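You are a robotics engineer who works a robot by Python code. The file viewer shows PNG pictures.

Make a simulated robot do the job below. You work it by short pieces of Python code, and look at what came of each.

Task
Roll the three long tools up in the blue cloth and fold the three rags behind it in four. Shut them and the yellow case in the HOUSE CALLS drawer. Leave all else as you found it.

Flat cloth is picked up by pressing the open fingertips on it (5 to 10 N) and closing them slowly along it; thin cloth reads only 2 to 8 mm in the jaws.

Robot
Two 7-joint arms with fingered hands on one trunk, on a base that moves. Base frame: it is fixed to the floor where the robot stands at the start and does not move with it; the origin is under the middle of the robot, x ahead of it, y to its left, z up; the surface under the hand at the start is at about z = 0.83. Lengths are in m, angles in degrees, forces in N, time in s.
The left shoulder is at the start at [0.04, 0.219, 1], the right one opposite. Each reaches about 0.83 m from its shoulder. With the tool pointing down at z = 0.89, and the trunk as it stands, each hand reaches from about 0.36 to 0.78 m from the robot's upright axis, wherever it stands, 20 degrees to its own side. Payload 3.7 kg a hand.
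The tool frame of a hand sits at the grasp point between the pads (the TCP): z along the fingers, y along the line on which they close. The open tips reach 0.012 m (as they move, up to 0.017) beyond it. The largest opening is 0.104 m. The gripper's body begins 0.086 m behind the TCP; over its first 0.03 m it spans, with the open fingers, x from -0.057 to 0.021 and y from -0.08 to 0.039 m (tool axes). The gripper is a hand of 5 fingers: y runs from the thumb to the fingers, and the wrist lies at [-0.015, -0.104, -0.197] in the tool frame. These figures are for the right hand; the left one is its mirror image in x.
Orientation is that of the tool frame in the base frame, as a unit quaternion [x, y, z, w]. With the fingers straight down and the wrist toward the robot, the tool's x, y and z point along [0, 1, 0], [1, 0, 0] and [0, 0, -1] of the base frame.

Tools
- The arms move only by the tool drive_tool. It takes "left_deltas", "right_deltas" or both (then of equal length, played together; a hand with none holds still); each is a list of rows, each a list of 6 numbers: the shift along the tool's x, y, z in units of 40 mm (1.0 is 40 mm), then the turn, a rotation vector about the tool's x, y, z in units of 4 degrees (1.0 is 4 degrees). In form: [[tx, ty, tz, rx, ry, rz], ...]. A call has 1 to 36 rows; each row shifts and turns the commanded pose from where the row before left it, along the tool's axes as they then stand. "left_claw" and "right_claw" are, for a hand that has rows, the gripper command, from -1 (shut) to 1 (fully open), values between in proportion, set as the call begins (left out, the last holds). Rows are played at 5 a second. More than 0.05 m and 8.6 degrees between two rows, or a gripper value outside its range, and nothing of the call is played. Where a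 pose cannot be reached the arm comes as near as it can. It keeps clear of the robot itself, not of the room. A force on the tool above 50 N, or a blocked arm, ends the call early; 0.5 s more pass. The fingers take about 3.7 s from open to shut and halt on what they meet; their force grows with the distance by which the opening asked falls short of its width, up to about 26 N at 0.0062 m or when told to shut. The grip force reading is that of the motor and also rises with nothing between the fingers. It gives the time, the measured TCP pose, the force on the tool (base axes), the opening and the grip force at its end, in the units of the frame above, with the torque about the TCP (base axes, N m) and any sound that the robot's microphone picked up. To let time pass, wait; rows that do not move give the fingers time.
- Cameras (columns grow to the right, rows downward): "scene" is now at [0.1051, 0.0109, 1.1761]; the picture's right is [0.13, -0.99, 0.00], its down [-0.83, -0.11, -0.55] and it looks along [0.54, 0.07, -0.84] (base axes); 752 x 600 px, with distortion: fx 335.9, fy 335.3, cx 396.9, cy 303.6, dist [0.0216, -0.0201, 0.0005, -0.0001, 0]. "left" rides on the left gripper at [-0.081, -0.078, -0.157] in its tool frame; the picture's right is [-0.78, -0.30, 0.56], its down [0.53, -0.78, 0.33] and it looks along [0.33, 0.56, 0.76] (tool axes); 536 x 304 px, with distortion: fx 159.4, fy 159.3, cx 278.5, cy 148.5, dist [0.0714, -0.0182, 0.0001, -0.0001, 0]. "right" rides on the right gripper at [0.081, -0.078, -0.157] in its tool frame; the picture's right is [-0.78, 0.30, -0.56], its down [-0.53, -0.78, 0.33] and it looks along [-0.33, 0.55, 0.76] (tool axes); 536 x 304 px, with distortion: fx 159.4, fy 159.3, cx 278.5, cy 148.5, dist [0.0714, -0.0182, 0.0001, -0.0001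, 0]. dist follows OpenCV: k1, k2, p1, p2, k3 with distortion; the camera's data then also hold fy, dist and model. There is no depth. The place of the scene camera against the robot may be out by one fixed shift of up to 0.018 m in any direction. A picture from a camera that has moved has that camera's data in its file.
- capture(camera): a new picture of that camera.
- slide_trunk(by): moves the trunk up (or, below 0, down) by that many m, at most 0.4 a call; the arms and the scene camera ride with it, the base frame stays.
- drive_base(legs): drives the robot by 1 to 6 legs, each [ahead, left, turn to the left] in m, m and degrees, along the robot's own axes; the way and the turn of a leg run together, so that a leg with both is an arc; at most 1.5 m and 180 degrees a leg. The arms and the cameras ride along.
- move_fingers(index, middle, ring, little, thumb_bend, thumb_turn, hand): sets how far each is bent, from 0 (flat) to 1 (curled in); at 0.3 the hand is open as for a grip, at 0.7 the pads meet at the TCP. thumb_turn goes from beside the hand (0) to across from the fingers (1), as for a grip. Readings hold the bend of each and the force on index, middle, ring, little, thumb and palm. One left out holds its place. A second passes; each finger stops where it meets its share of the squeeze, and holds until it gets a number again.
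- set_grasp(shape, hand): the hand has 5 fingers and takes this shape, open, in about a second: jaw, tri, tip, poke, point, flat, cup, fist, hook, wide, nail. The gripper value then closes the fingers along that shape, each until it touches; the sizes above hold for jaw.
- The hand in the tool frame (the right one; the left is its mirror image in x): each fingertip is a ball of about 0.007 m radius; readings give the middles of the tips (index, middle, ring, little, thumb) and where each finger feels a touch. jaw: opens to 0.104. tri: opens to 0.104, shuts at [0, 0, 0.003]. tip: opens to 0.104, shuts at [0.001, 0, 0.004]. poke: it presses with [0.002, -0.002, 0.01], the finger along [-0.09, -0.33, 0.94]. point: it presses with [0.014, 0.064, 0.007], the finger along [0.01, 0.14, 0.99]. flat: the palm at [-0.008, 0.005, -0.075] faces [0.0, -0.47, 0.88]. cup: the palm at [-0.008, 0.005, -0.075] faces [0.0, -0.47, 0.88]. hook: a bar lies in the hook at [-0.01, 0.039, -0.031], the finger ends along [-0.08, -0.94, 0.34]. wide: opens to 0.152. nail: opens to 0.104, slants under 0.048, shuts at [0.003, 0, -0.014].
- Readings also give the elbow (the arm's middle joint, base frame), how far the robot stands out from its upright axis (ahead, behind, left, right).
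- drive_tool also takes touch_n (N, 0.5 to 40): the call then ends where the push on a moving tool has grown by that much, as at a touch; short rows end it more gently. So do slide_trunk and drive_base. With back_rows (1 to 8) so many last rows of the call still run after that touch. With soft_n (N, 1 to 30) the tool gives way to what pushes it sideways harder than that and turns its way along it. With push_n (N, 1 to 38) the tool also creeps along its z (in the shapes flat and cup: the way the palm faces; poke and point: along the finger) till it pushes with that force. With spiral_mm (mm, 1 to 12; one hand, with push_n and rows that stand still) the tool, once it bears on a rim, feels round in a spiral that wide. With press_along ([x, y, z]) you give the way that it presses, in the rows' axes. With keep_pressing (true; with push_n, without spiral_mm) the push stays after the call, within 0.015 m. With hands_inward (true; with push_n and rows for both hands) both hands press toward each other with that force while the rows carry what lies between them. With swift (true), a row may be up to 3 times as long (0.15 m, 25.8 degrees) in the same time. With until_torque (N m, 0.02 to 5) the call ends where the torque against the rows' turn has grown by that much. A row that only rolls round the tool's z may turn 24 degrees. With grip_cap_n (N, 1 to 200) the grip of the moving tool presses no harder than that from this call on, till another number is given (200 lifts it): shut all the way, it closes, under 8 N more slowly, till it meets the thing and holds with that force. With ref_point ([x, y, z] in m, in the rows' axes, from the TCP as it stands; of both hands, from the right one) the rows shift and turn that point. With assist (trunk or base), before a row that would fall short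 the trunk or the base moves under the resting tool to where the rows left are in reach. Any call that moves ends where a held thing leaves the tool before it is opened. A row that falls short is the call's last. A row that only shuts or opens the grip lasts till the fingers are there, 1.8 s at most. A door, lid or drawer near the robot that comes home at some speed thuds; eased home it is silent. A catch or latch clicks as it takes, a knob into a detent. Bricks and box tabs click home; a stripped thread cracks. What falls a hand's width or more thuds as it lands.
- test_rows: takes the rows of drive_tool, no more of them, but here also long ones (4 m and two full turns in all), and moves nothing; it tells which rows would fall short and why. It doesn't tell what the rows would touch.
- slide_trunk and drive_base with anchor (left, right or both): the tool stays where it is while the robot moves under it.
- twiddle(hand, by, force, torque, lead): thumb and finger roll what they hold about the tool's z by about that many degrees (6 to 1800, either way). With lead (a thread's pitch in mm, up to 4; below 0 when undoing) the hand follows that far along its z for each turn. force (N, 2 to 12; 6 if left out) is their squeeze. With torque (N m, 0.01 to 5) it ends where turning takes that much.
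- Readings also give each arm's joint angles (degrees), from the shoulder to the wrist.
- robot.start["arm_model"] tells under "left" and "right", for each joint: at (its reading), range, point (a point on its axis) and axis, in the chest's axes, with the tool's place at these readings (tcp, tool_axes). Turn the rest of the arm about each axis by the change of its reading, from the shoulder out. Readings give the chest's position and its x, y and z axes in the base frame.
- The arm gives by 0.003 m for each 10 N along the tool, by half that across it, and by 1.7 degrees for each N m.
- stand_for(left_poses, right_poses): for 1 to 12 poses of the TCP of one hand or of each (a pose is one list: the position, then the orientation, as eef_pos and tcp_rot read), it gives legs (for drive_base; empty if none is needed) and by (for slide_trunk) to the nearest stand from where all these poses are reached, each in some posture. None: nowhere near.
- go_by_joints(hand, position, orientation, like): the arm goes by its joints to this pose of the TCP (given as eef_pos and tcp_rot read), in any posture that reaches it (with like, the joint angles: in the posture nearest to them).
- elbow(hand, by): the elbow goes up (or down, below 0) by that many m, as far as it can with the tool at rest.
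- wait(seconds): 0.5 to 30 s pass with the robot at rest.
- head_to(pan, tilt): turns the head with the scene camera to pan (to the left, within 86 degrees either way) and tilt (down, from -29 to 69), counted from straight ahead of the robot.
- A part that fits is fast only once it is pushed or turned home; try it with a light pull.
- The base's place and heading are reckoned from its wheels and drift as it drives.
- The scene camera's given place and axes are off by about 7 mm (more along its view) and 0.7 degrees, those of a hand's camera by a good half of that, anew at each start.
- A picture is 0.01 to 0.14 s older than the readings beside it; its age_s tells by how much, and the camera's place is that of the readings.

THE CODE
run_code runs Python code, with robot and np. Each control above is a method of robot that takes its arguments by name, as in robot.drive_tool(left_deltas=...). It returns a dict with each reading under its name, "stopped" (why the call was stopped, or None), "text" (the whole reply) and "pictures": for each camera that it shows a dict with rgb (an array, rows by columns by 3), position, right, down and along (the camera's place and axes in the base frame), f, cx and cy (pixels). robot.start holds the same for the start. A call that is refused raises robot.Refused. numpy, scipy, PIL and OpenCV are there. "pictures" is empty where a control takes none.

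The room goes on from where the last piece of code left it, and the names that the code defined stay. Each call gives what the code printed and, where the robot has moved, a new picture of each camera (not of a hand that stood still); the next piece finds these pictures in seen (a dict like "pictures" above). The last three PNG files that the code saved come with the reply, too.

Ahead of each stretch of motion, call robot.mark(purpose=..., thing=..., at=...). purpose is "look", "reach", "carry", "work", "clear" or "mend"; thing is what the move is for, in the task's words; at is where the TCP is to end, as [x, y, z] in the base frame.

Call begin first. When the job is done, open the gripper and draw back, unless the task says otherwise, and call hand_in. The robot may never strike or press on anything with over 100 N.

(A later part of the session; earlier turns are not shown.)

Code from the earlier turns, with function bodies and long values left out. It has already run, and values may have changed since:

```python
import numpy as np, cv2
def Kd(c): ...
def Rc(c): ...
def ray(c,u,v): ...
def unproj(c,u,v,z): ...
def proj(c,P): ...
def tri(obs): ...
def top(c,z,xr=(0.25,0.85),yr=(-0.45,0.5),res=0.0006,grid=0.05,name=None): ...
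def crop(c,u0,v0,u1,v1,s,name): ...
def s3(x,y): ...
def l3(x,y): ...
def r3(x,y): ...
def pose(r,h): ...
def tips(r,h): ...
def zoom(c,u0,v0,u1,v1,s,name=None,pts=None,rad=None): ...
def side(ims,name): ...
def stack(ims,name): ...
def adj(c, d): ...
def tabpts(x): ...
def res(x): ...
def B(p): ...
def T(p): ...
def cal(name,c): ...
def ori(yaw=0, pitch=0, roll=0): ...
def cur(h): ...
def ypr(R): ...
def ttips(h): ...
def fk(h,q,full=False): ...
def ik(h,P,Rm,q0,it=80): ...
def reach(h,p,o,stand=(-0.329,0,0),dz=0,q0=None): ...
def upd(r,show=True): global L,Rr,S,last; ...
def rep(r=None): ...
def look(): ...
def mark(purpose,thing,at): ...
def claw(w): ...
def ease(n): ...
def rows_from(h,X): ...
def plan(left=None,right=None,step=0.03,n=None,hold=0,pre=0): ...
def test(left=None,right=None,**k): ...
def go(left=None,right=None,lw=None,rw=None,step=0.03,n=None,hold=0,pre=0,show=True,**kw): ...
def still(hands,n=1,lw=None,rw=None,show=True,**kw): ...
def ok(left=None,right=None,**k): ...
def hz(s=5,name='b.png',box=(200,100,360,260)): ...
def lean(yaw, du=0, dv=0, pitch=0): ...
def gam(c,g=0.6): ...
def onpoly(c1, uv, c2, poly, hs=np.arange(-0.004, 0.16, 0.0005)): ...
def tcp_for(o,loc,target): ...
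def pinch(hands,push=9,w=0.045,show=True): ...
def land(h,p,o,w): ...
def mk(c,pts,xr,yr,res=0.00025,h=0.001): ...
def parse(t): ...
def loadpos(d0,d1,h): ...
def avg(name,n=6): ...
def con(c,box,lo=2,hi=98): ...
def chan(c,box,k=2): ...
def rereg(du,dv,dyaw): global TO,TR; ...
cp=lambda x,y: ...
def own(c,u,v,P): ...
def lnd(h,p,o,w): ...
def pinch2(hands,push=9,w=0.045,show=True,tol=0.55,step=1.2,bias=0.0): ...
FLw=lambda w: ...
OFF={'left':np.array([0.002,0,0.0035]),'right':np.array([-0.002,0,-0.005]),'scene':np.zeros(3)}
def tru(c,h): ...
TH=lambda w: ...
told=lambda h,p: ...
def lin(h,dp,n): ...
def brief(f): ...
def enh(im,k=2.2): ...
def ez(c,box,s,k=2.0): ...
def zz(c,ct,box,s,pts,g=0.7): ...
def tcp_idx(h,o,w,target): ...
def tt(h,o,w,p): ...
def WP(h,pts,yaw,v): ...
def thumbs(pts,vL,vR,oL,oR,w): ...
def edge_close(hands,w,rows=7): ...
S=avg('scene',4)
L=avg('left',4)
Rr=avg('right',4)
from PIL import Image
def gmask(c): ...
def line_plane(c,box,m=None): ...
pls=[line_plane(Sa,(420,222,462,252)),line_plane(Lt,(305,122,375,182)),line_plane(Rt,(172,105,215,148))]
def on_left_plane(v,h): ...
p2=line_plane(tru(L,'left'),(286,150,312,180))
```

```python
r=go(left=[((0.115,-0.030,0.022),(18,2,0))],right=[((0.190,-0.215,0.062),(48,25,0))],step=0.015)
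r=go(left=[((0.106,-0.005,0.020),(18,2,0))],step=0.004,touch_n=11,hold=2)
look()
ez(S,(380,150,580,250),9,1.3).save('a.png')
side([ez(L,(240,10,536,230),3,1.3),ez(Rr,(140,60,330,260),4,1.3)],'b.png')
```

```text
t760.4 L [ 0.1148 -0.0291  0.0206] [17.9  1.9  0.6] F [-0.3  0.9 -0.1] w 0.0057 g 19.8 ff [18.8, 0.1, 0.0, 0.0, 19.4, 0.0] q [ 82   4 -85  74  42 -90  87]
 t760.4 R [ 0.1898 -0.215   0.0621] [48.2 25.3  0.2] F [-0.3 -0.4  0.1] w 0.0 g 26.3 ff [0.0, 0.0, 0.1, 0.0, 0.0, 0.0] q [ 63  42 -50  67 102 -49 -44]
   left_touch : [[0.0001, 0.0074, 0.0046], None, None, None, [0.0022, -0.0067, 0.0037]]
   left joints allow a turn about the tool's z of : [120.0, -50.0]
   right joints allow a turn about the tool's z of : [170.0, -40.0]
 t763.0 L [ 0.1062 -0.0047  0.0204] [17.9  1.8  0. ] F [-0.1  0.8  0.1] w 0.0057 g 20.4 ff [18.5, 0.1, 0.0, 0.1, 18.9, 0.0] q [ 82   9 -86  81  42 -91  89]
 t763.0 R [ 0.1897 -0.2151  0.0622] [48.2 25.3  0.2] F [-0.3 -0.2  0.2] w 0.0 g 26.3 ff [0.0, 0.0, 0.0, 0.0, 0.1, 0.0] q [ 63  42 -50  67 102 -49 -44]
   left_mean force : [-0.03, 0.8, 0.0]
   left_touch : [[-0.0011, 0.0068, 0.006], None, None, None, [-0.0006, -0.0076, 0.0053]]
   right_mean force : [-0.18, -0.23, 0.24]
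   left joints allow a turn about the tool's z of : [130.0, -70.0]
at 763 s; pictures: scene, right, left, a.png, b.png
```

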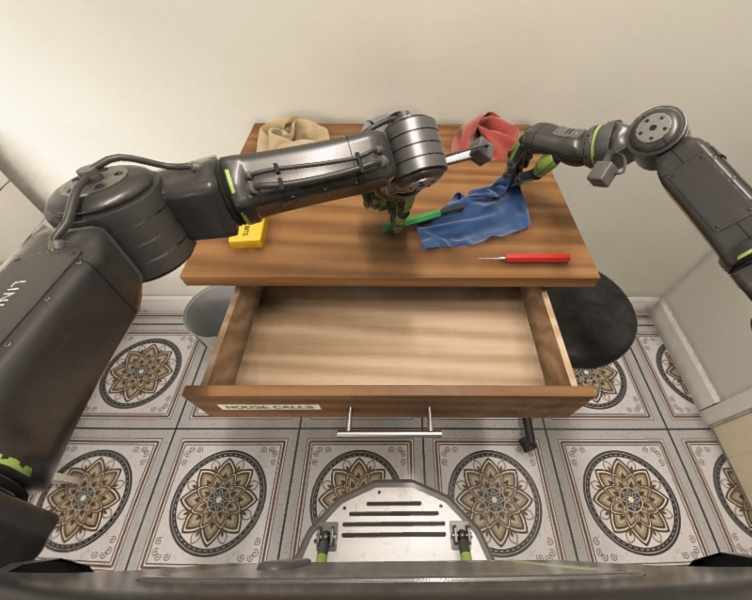

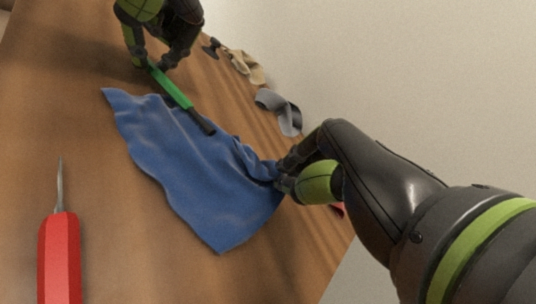

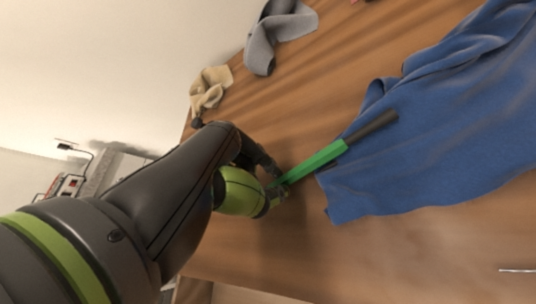

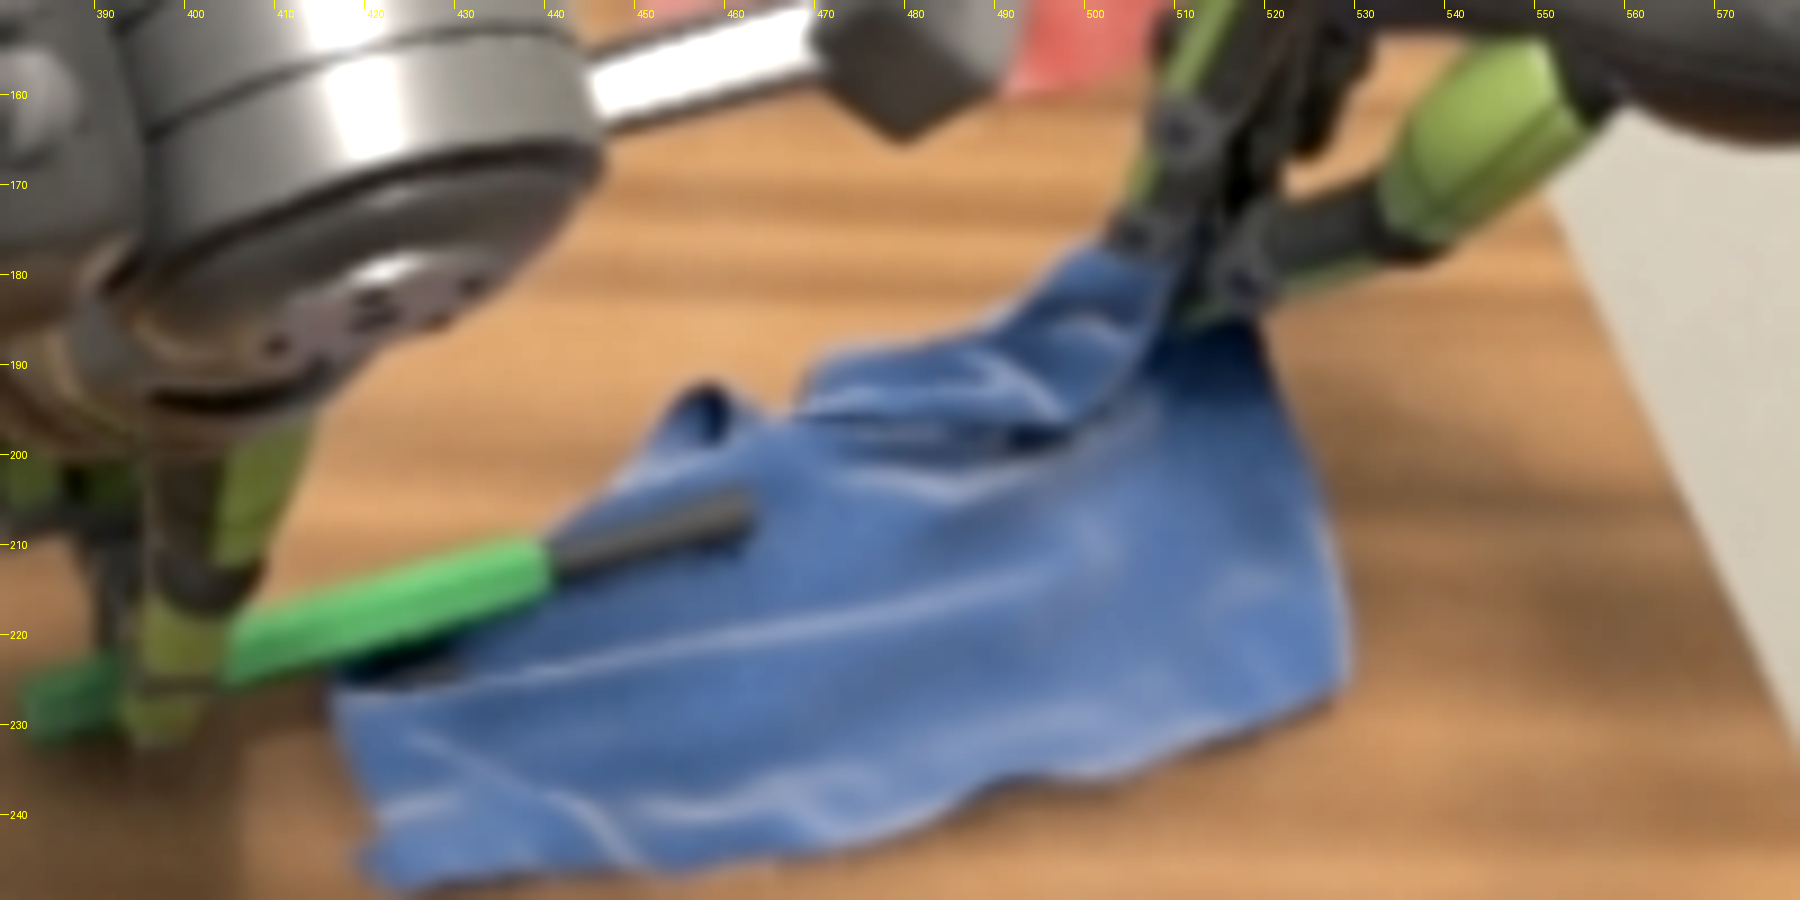

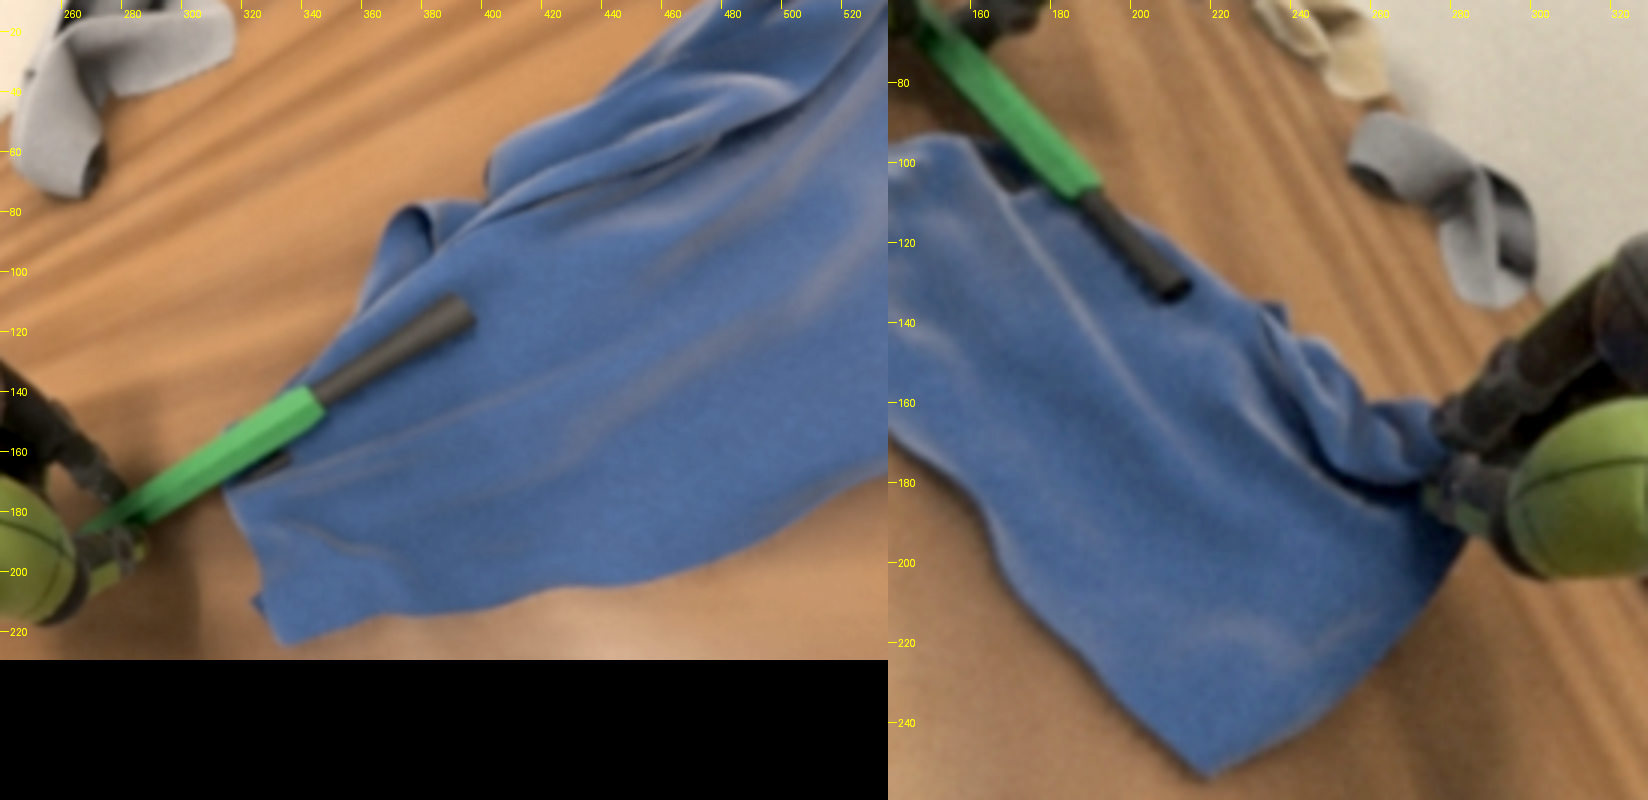

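```python
print(tri([(S,463,205.5),(tru(L,'left'),395,112),(tru(Rr,'right'),212,133)]), tri([(S,440,213),(tru(L,'left'),344,142),(tru(Rr,'right'),190,107)]), (ttips('left')+OFF['left'])[[0,4]].mean(0))
Image.fromarray(S['rgb']).resize((1504,1200), Image.LANCZOS).crop((400,150,1300,650)).save('a.png')
```

```text
(array([ 0.142 , -0.13  ,  0.0358]), [0.0016, 0.0006, 0.0012]) (array([ 0.1286, -0.0872,  0.0331]), [0.0041, 0.0011, 0.0032]) [ 0.1081 -0.0055  0.0199]
at 763 s; pictures: a.png
```

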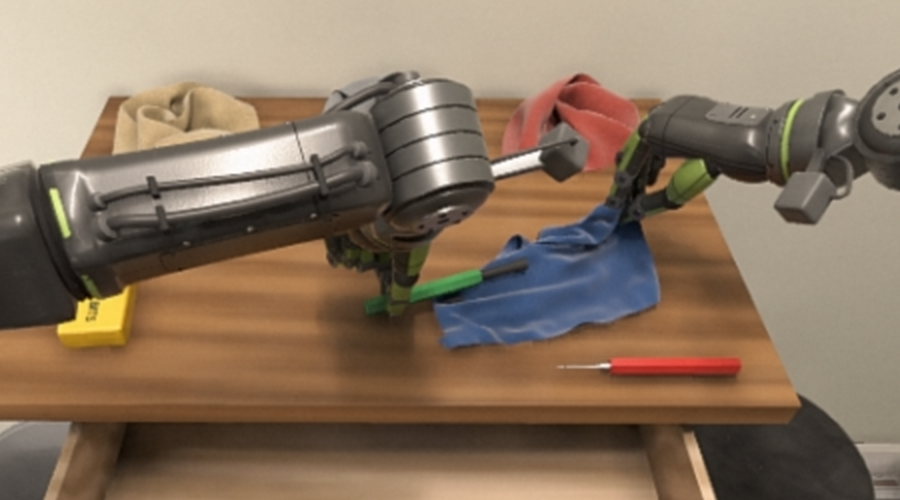

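```python
mark('carry','green tool',(0.25,0.112,0.0095))
wl=[((0.125,0.05,0.04),(14,4,0)),((0.235,0.11,0.035),(7,10,0)),((0.25,0.112,0.020),(5,10,-4)),((0.25,0.112,0.0095),(5,10,-5))]
Rn=ori(5,10,-5); R0_=cur('left')[1]
d=(Rn*R0_.inv()).apply(np.array([0.142,-0.13,0.0358])-np.array([0.1081,-0.0055,0.0199])); print('tip offset',d)
if d[2]>0.016:
    wl[2]=((0.25,0.112,0.020),(5,10,4)); wl[3]=((0.25,0.112,0.0095),(5,10,5))
    print((ori(5,10,5)*R0_.inv()).apply(np.array([0.142,-0.13,0.0358])-np.array([0.1081,-0.0055,0.0199])))
if ok(left=wl):
    go(left=wl[:3],step=0.03)
    go(left=wl[3:],step=0.005,touch_n=3)
look()
ez(S,(380,150,580,250),9,1.3).save('a.png')
```

```text
tip offset [ 0.0029 -0.1273  0.0261]
[ 0.0031 -0.1299  0.0037]
 t765.9 L [0.2496 0.1128 0.0202] [ 4.9 10.2  4.2] F [-0.3  0.8  0. ] w 0.0046 g 20.1 ff [19.4, 0.0, 0.0, 0.0, 19.3, 0.0] q [ 82  15 -86  57  41 -60  57]
 t765.9 R [ 0.1896 -0.2148  0.0624] [48.2 25.3  0.2] F [-0.3 -0.1  0.4] w 0.0 g 25.7 ff [0.0, 0.0, 0.0, 0.0, 0.0, 0.1] q [ 63  42 -50  67 102 -49 -44]
   left_touch : [[-0.0017, 0.0073, 0.0045], None, None, None, [0.0007, -0.006, 0.0041]]
   left joints allow a turn about the tool's z of : [60.0, -50.0]
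 t767.1 L [0.2508 0.1115 0.01  ] [ 5.  10.4  4.7] F [-0.2  0.9  0. ] w 0.0046 g 20.4 ff [18.7, 0.0, 0.1, 0.1, 19.0, 0.0] q [ 81  14 -86  56  40 -59  57]
 t767.1 R [ 0.1897 -0.2149  0.0623] [48.2 25.3  0.2] F [-0.2 -0.2  0.3] w 0.0 g 25.0 ff [0.1, 0.0, 0.0, 0.0, 0.1, 0.0] q [ 63  42 -50  67 102 -49 -44]
   left_touch : [[-0.0021, 0.0086, 0.0057], None, None, None, [-0.0002, -0.0064, 0.0046]]
   left joints allow a turn about the tool's z of : [60.0, -40.0]
at 767 s; pictures: scene, left, a.png
```

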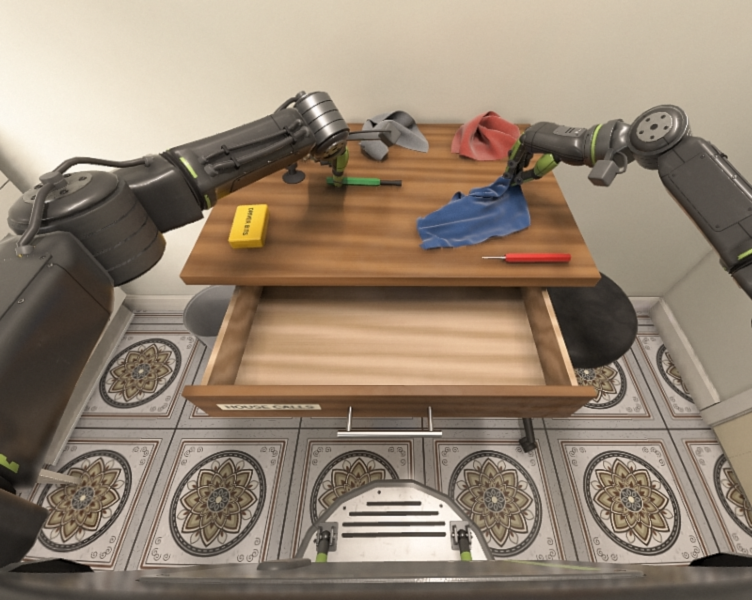

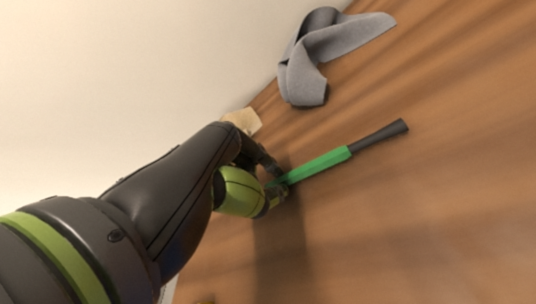

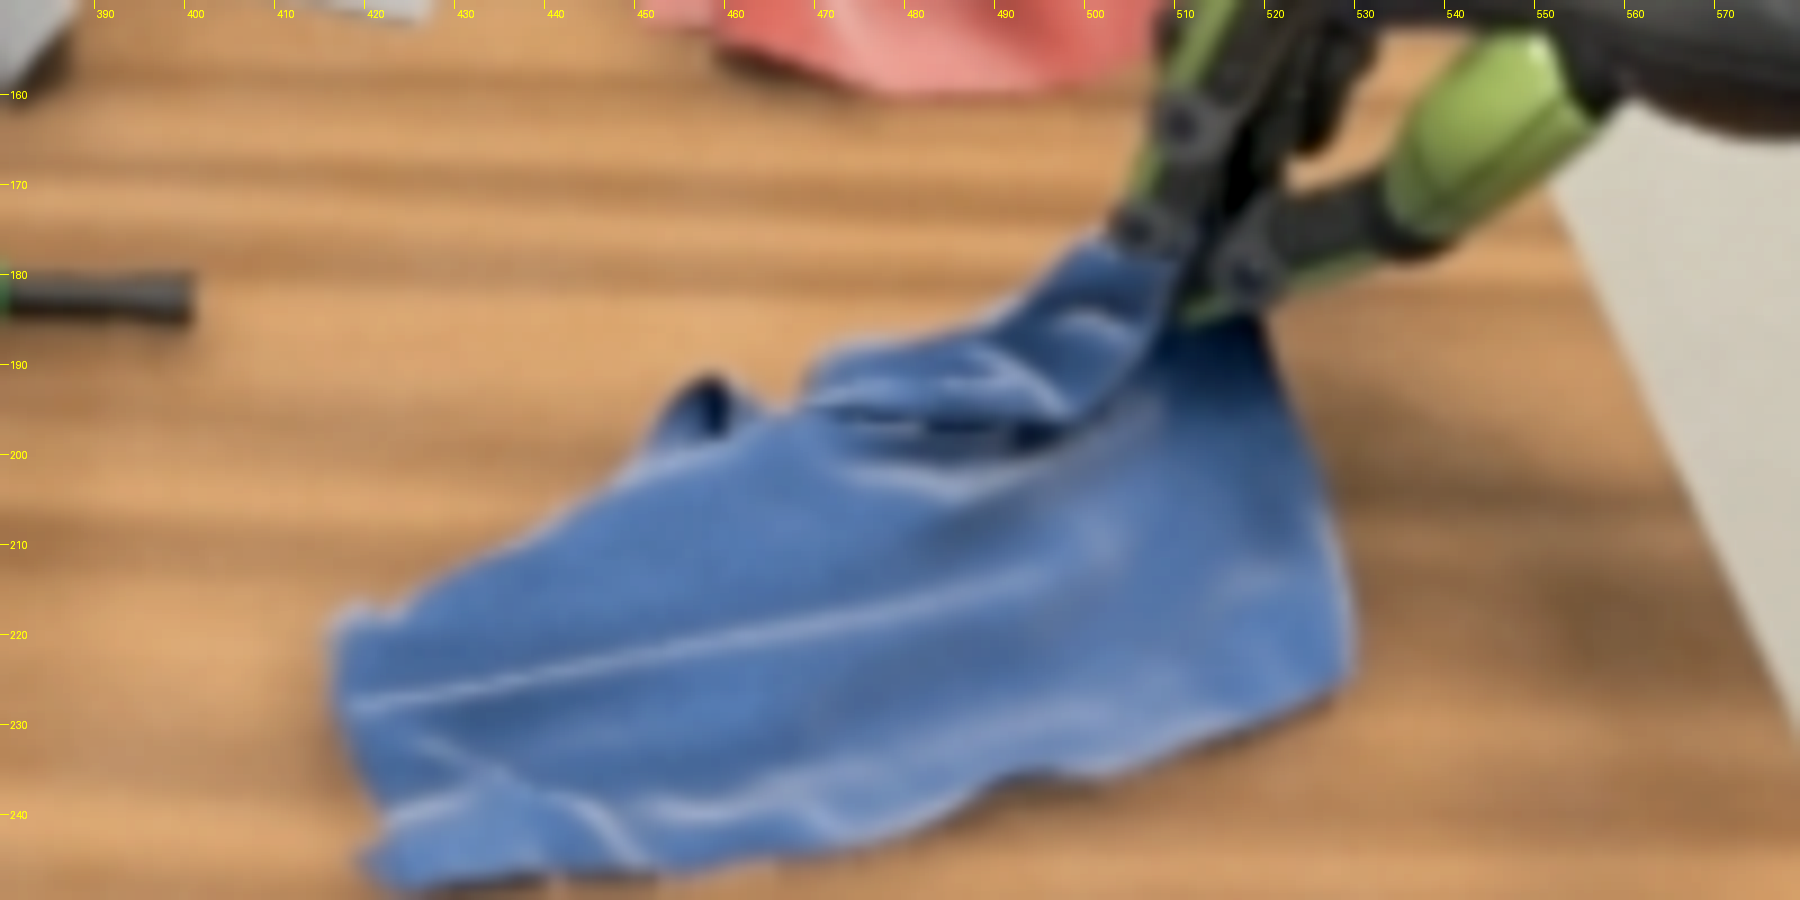

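```python
mark('clear','green tool',(0.16,0.09,0.09))
go(left=[((0.2505,0.1115,0.0082),(5,8,4.7))],n=1,hold=2,lw=0.022,show=False)
go(left=[((0.249,0.1115,0.03),(4,8,3)),((0.20,0.10,0.08),(0,10,0)),((0.12,0.08,0.10),(-8,15,0))],step=0.035)
mark('mend','blue cloth',(0.17,-0.17,0.19))
wr=[((0.185,-0.20,0.12),(48,25,0)),((0.175,-0.17,0.17),(48,25,0))]
if ok(right=wr): go(right=wr,step=0.02)
look()
ez(S,(380,110,580,260),9,1.3).save('a.png')
```

```text
t770.5 L [0.1198 0.0805 0.0988] [-8.2 14.9  0.1] F [-0.2  1.1  0.2] w 0.0213 g 0.1 ff [0.1, 0.1, 0.1, 0.0, 0.1, 0.0] q [ 86  34 -83 103  41 -71  66]
 t770.5 R [ 0.1902 -0.2146  0.0621] [48.2 25.1 -0.1] F [-0.3 -0.1  0.1] w 0.0 g 26.3 ff [0.0, 0.1, 0.1, 0.1, 0.0, 0.0] q [ 63  42 -50  67 102 -50 -44]
   left joints allow a turn about the tool's z of : [150.0, -150.0]
 t773.1 L [0.1199 0.0805 0.0989] [-8.2 14.8  0. ] F [-0.1  1.   0.2] w 0.0213 g 0.1 ff [0.1, 0.1, 0.0, 0.0, 0.0, 0.0] q [ 86  34 -83 103  41 -70  66]
 t773.1 R [ 0.1742 -0.1712  0.1697] [47.8 24.8 -0.1] F [-0.1 -0.1  0.1] w 0.0 g 26.3 ff [0.0, 0.1, 0.0, 0.0, 0.0, 0.1] q [ 75  42 -53  76  94 -54 -24]
   right joints allow a turn about the tool's z of : [170.0, -60.0]
at 773 s; pictures: scene, right, left, a.png
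```

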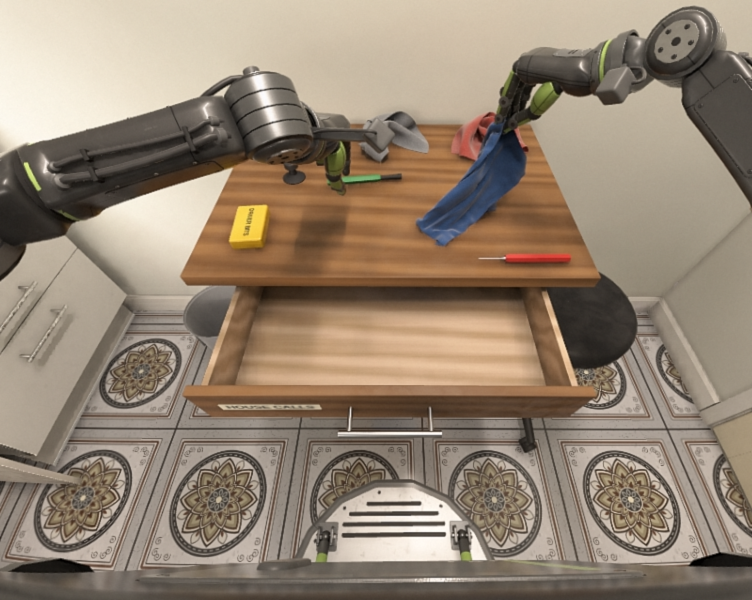

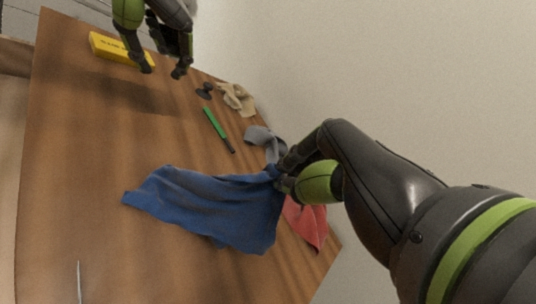

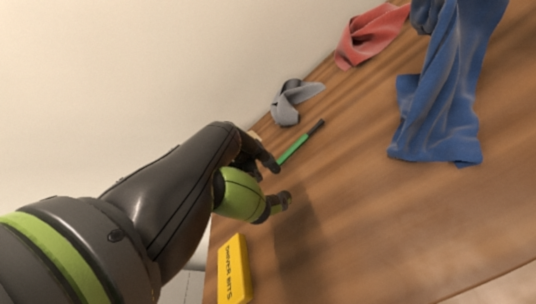

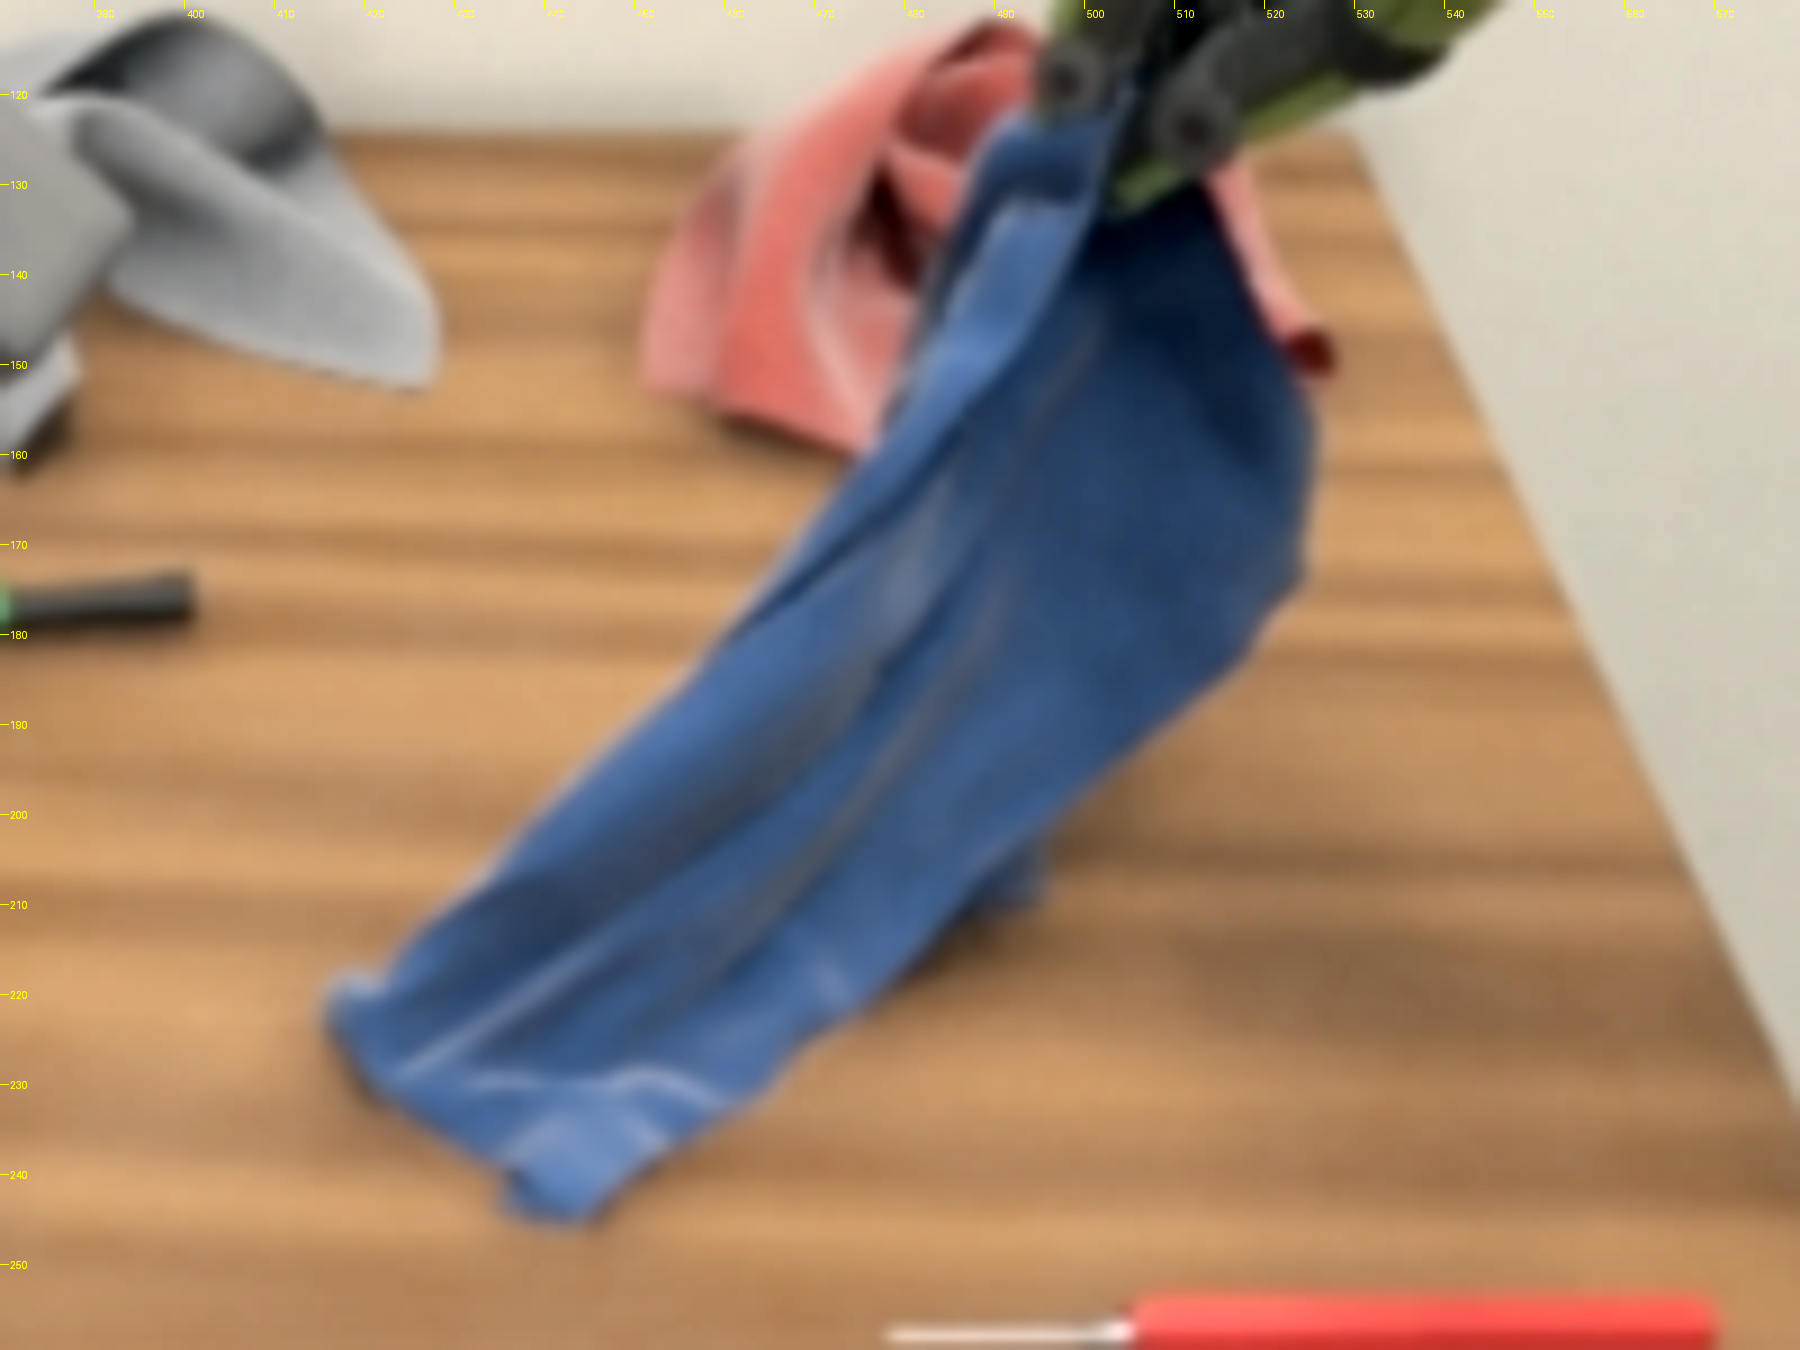

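```python
wr=[((0.16,-0.135,0.21),(45,28,0)),((0.15,-0.12,0.245),(42,30,0))]
if ok(right=wr): go(right=wr,step=0.02)
look()
ez(S,(360,60,580,260),7,1.3).save('a.png')
side([ez(L,(300,0,536,200),4,1.3),ez(Rr,(100,100,330,300),4,1.3)],'b.png')
```

```text
t775.0 L [0.1199 0.0805 0.0989] [-8.2 14.8  0. ] F [-0.2  1.   0.2] w 0.0213 g 0.0 ff [0.0, 0.0, 0.1, 0.0, 0.1, 0.1] q [ 86  34 -83 103  41 -70  66]
 t775.0 R [ 0.15   -0.1196  0.2452] [42.3 30.5  0.3] F [-0.2 -0.1 -0.1] w 0.0 g 25.7 ff [0.0, 0.0, 0.1, 0.0, 0.1, 0.0] q [ 81  42 -56  90  81 -50   1]
   right joints allow a turn about the tool's z of : [180.0, -90.0]
at 775 s; pictures: scene, right, a.png, b.png
```

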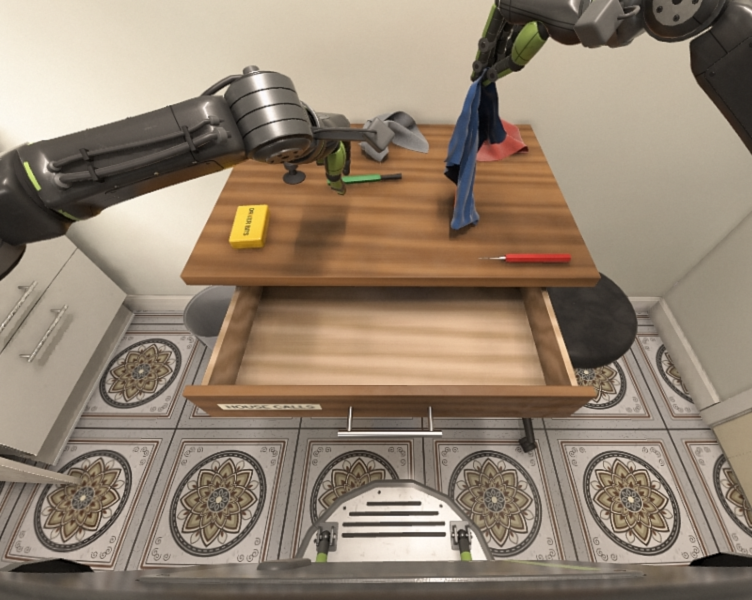

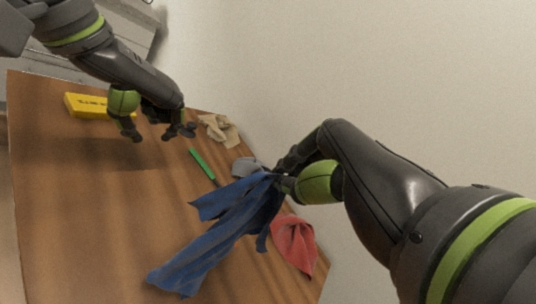

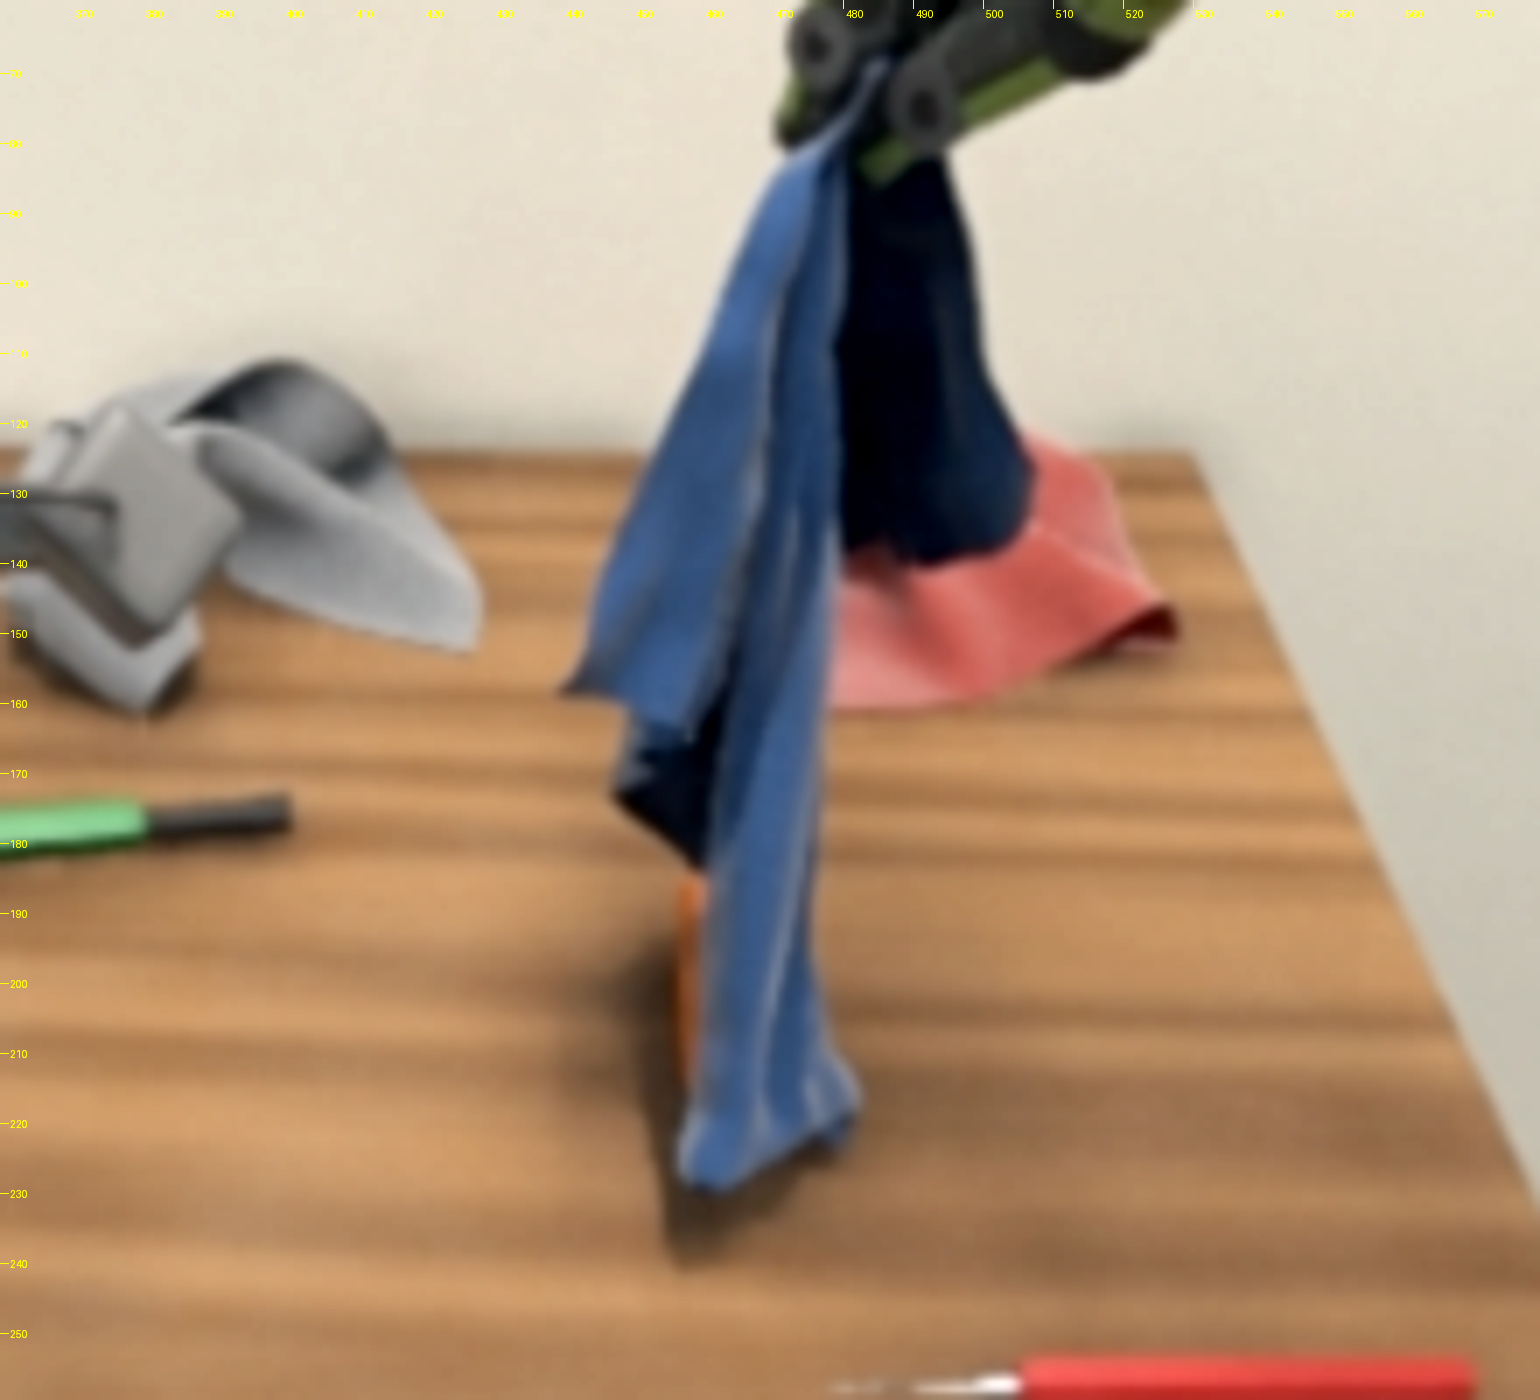

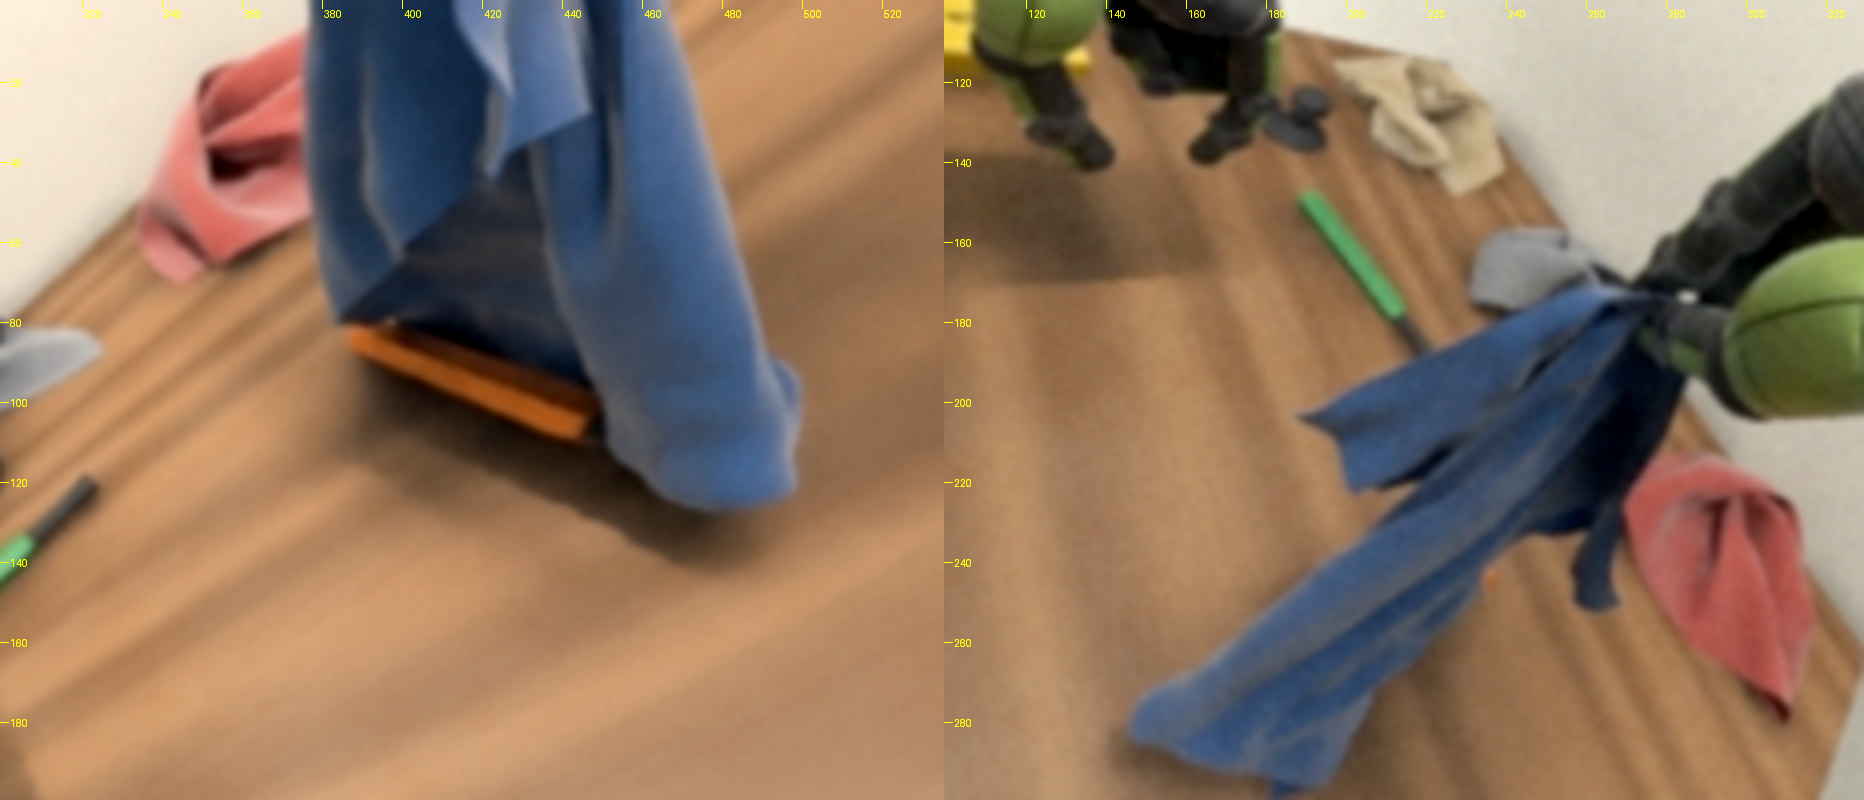

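```python
Sa=avg('scene',6); La=avg('left',6); Ra=avg('right',6); Lt=tru(La,'left'); Rt=tru(Ra,'right')
side([ez(La,(370,50,510,140),9,1.3),ez(Sa,(440,160,490,240),10,1.3)],'b.png')
print(tri([(Lt,388,84),(Rt,235,243)]),tri([(Lt,388,84),(Sa,458,186)]))
for p in [(388,84),(446,104)]:
    print([ (h,unproj(Lt,*p,h).round(3), proj(Sa,unproj(Lt,*p,h)[None]).round(1)) for h in (0.006,0.02,0.035)])
```

```text
(array([ 0.2331, -0.132 ,  0.0101]), [0.0002, 0.0002]) (array([ 0.2395, -0.1361,  0.0052]), [0.0008, 0.0008])
[(0.006, array([ 0.238, -0.135,  0.006]), array([[457.3, 186.6]])), (0.02, array([ 0.223, -0.126,  0.02 ]), array([[454.7, 185.1]])), (0.035, array([ 0.207, -0.116,  0.035]), array([[451.7, 183.3]]))]
[(0.006, array([ 0.143, -0.134,  0.006]), array([[462.4, 217.1]])), (0.02, array([ 0.134, -0.125,  0.02 ]), array([[459.3, 214.4]])), (0.035, array([ 0.125, -0.115,  0.035]), array([[455.9, 211.2]]))]
at 777 s; pictures: b.png
```

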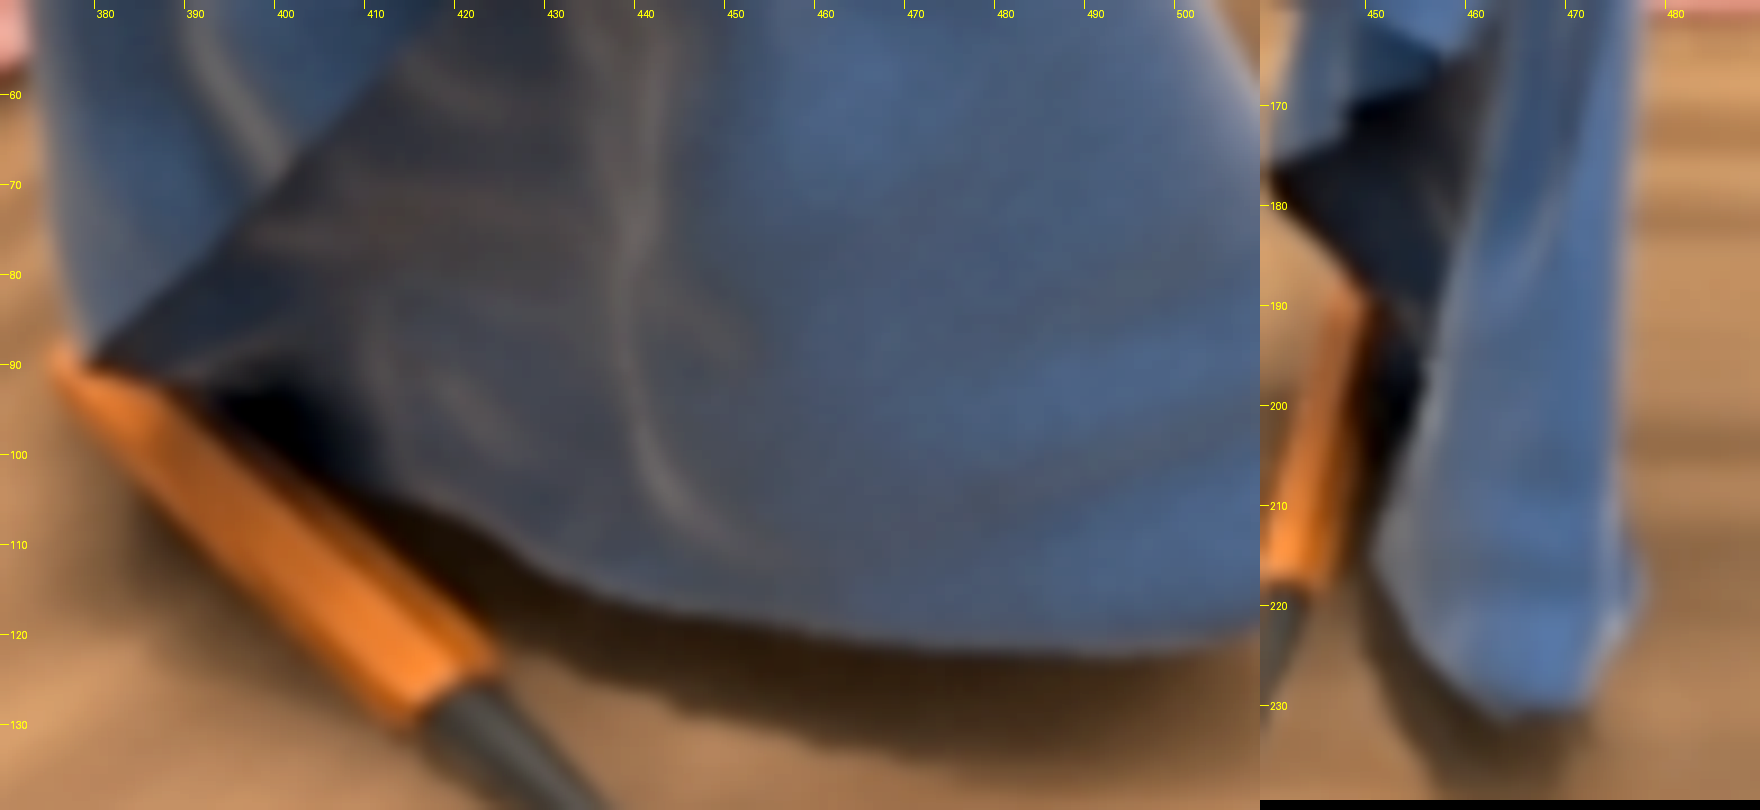

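```python
Sa=avg('scene',4); La=avg('left',4); Ra=avg('right',4); Lt=tru(La,'left'); Rt=tru(Ra,'right')
ez(Sa,(320,50,600,290),6,1.2).save('a.png')
side([ez(La,(300,0,536,200),4,1.2),ez(Ra,(100,100,330,304),4,1.2)],'b.png')
```

```text
at 777 s; pictures: a.png, b.png
```

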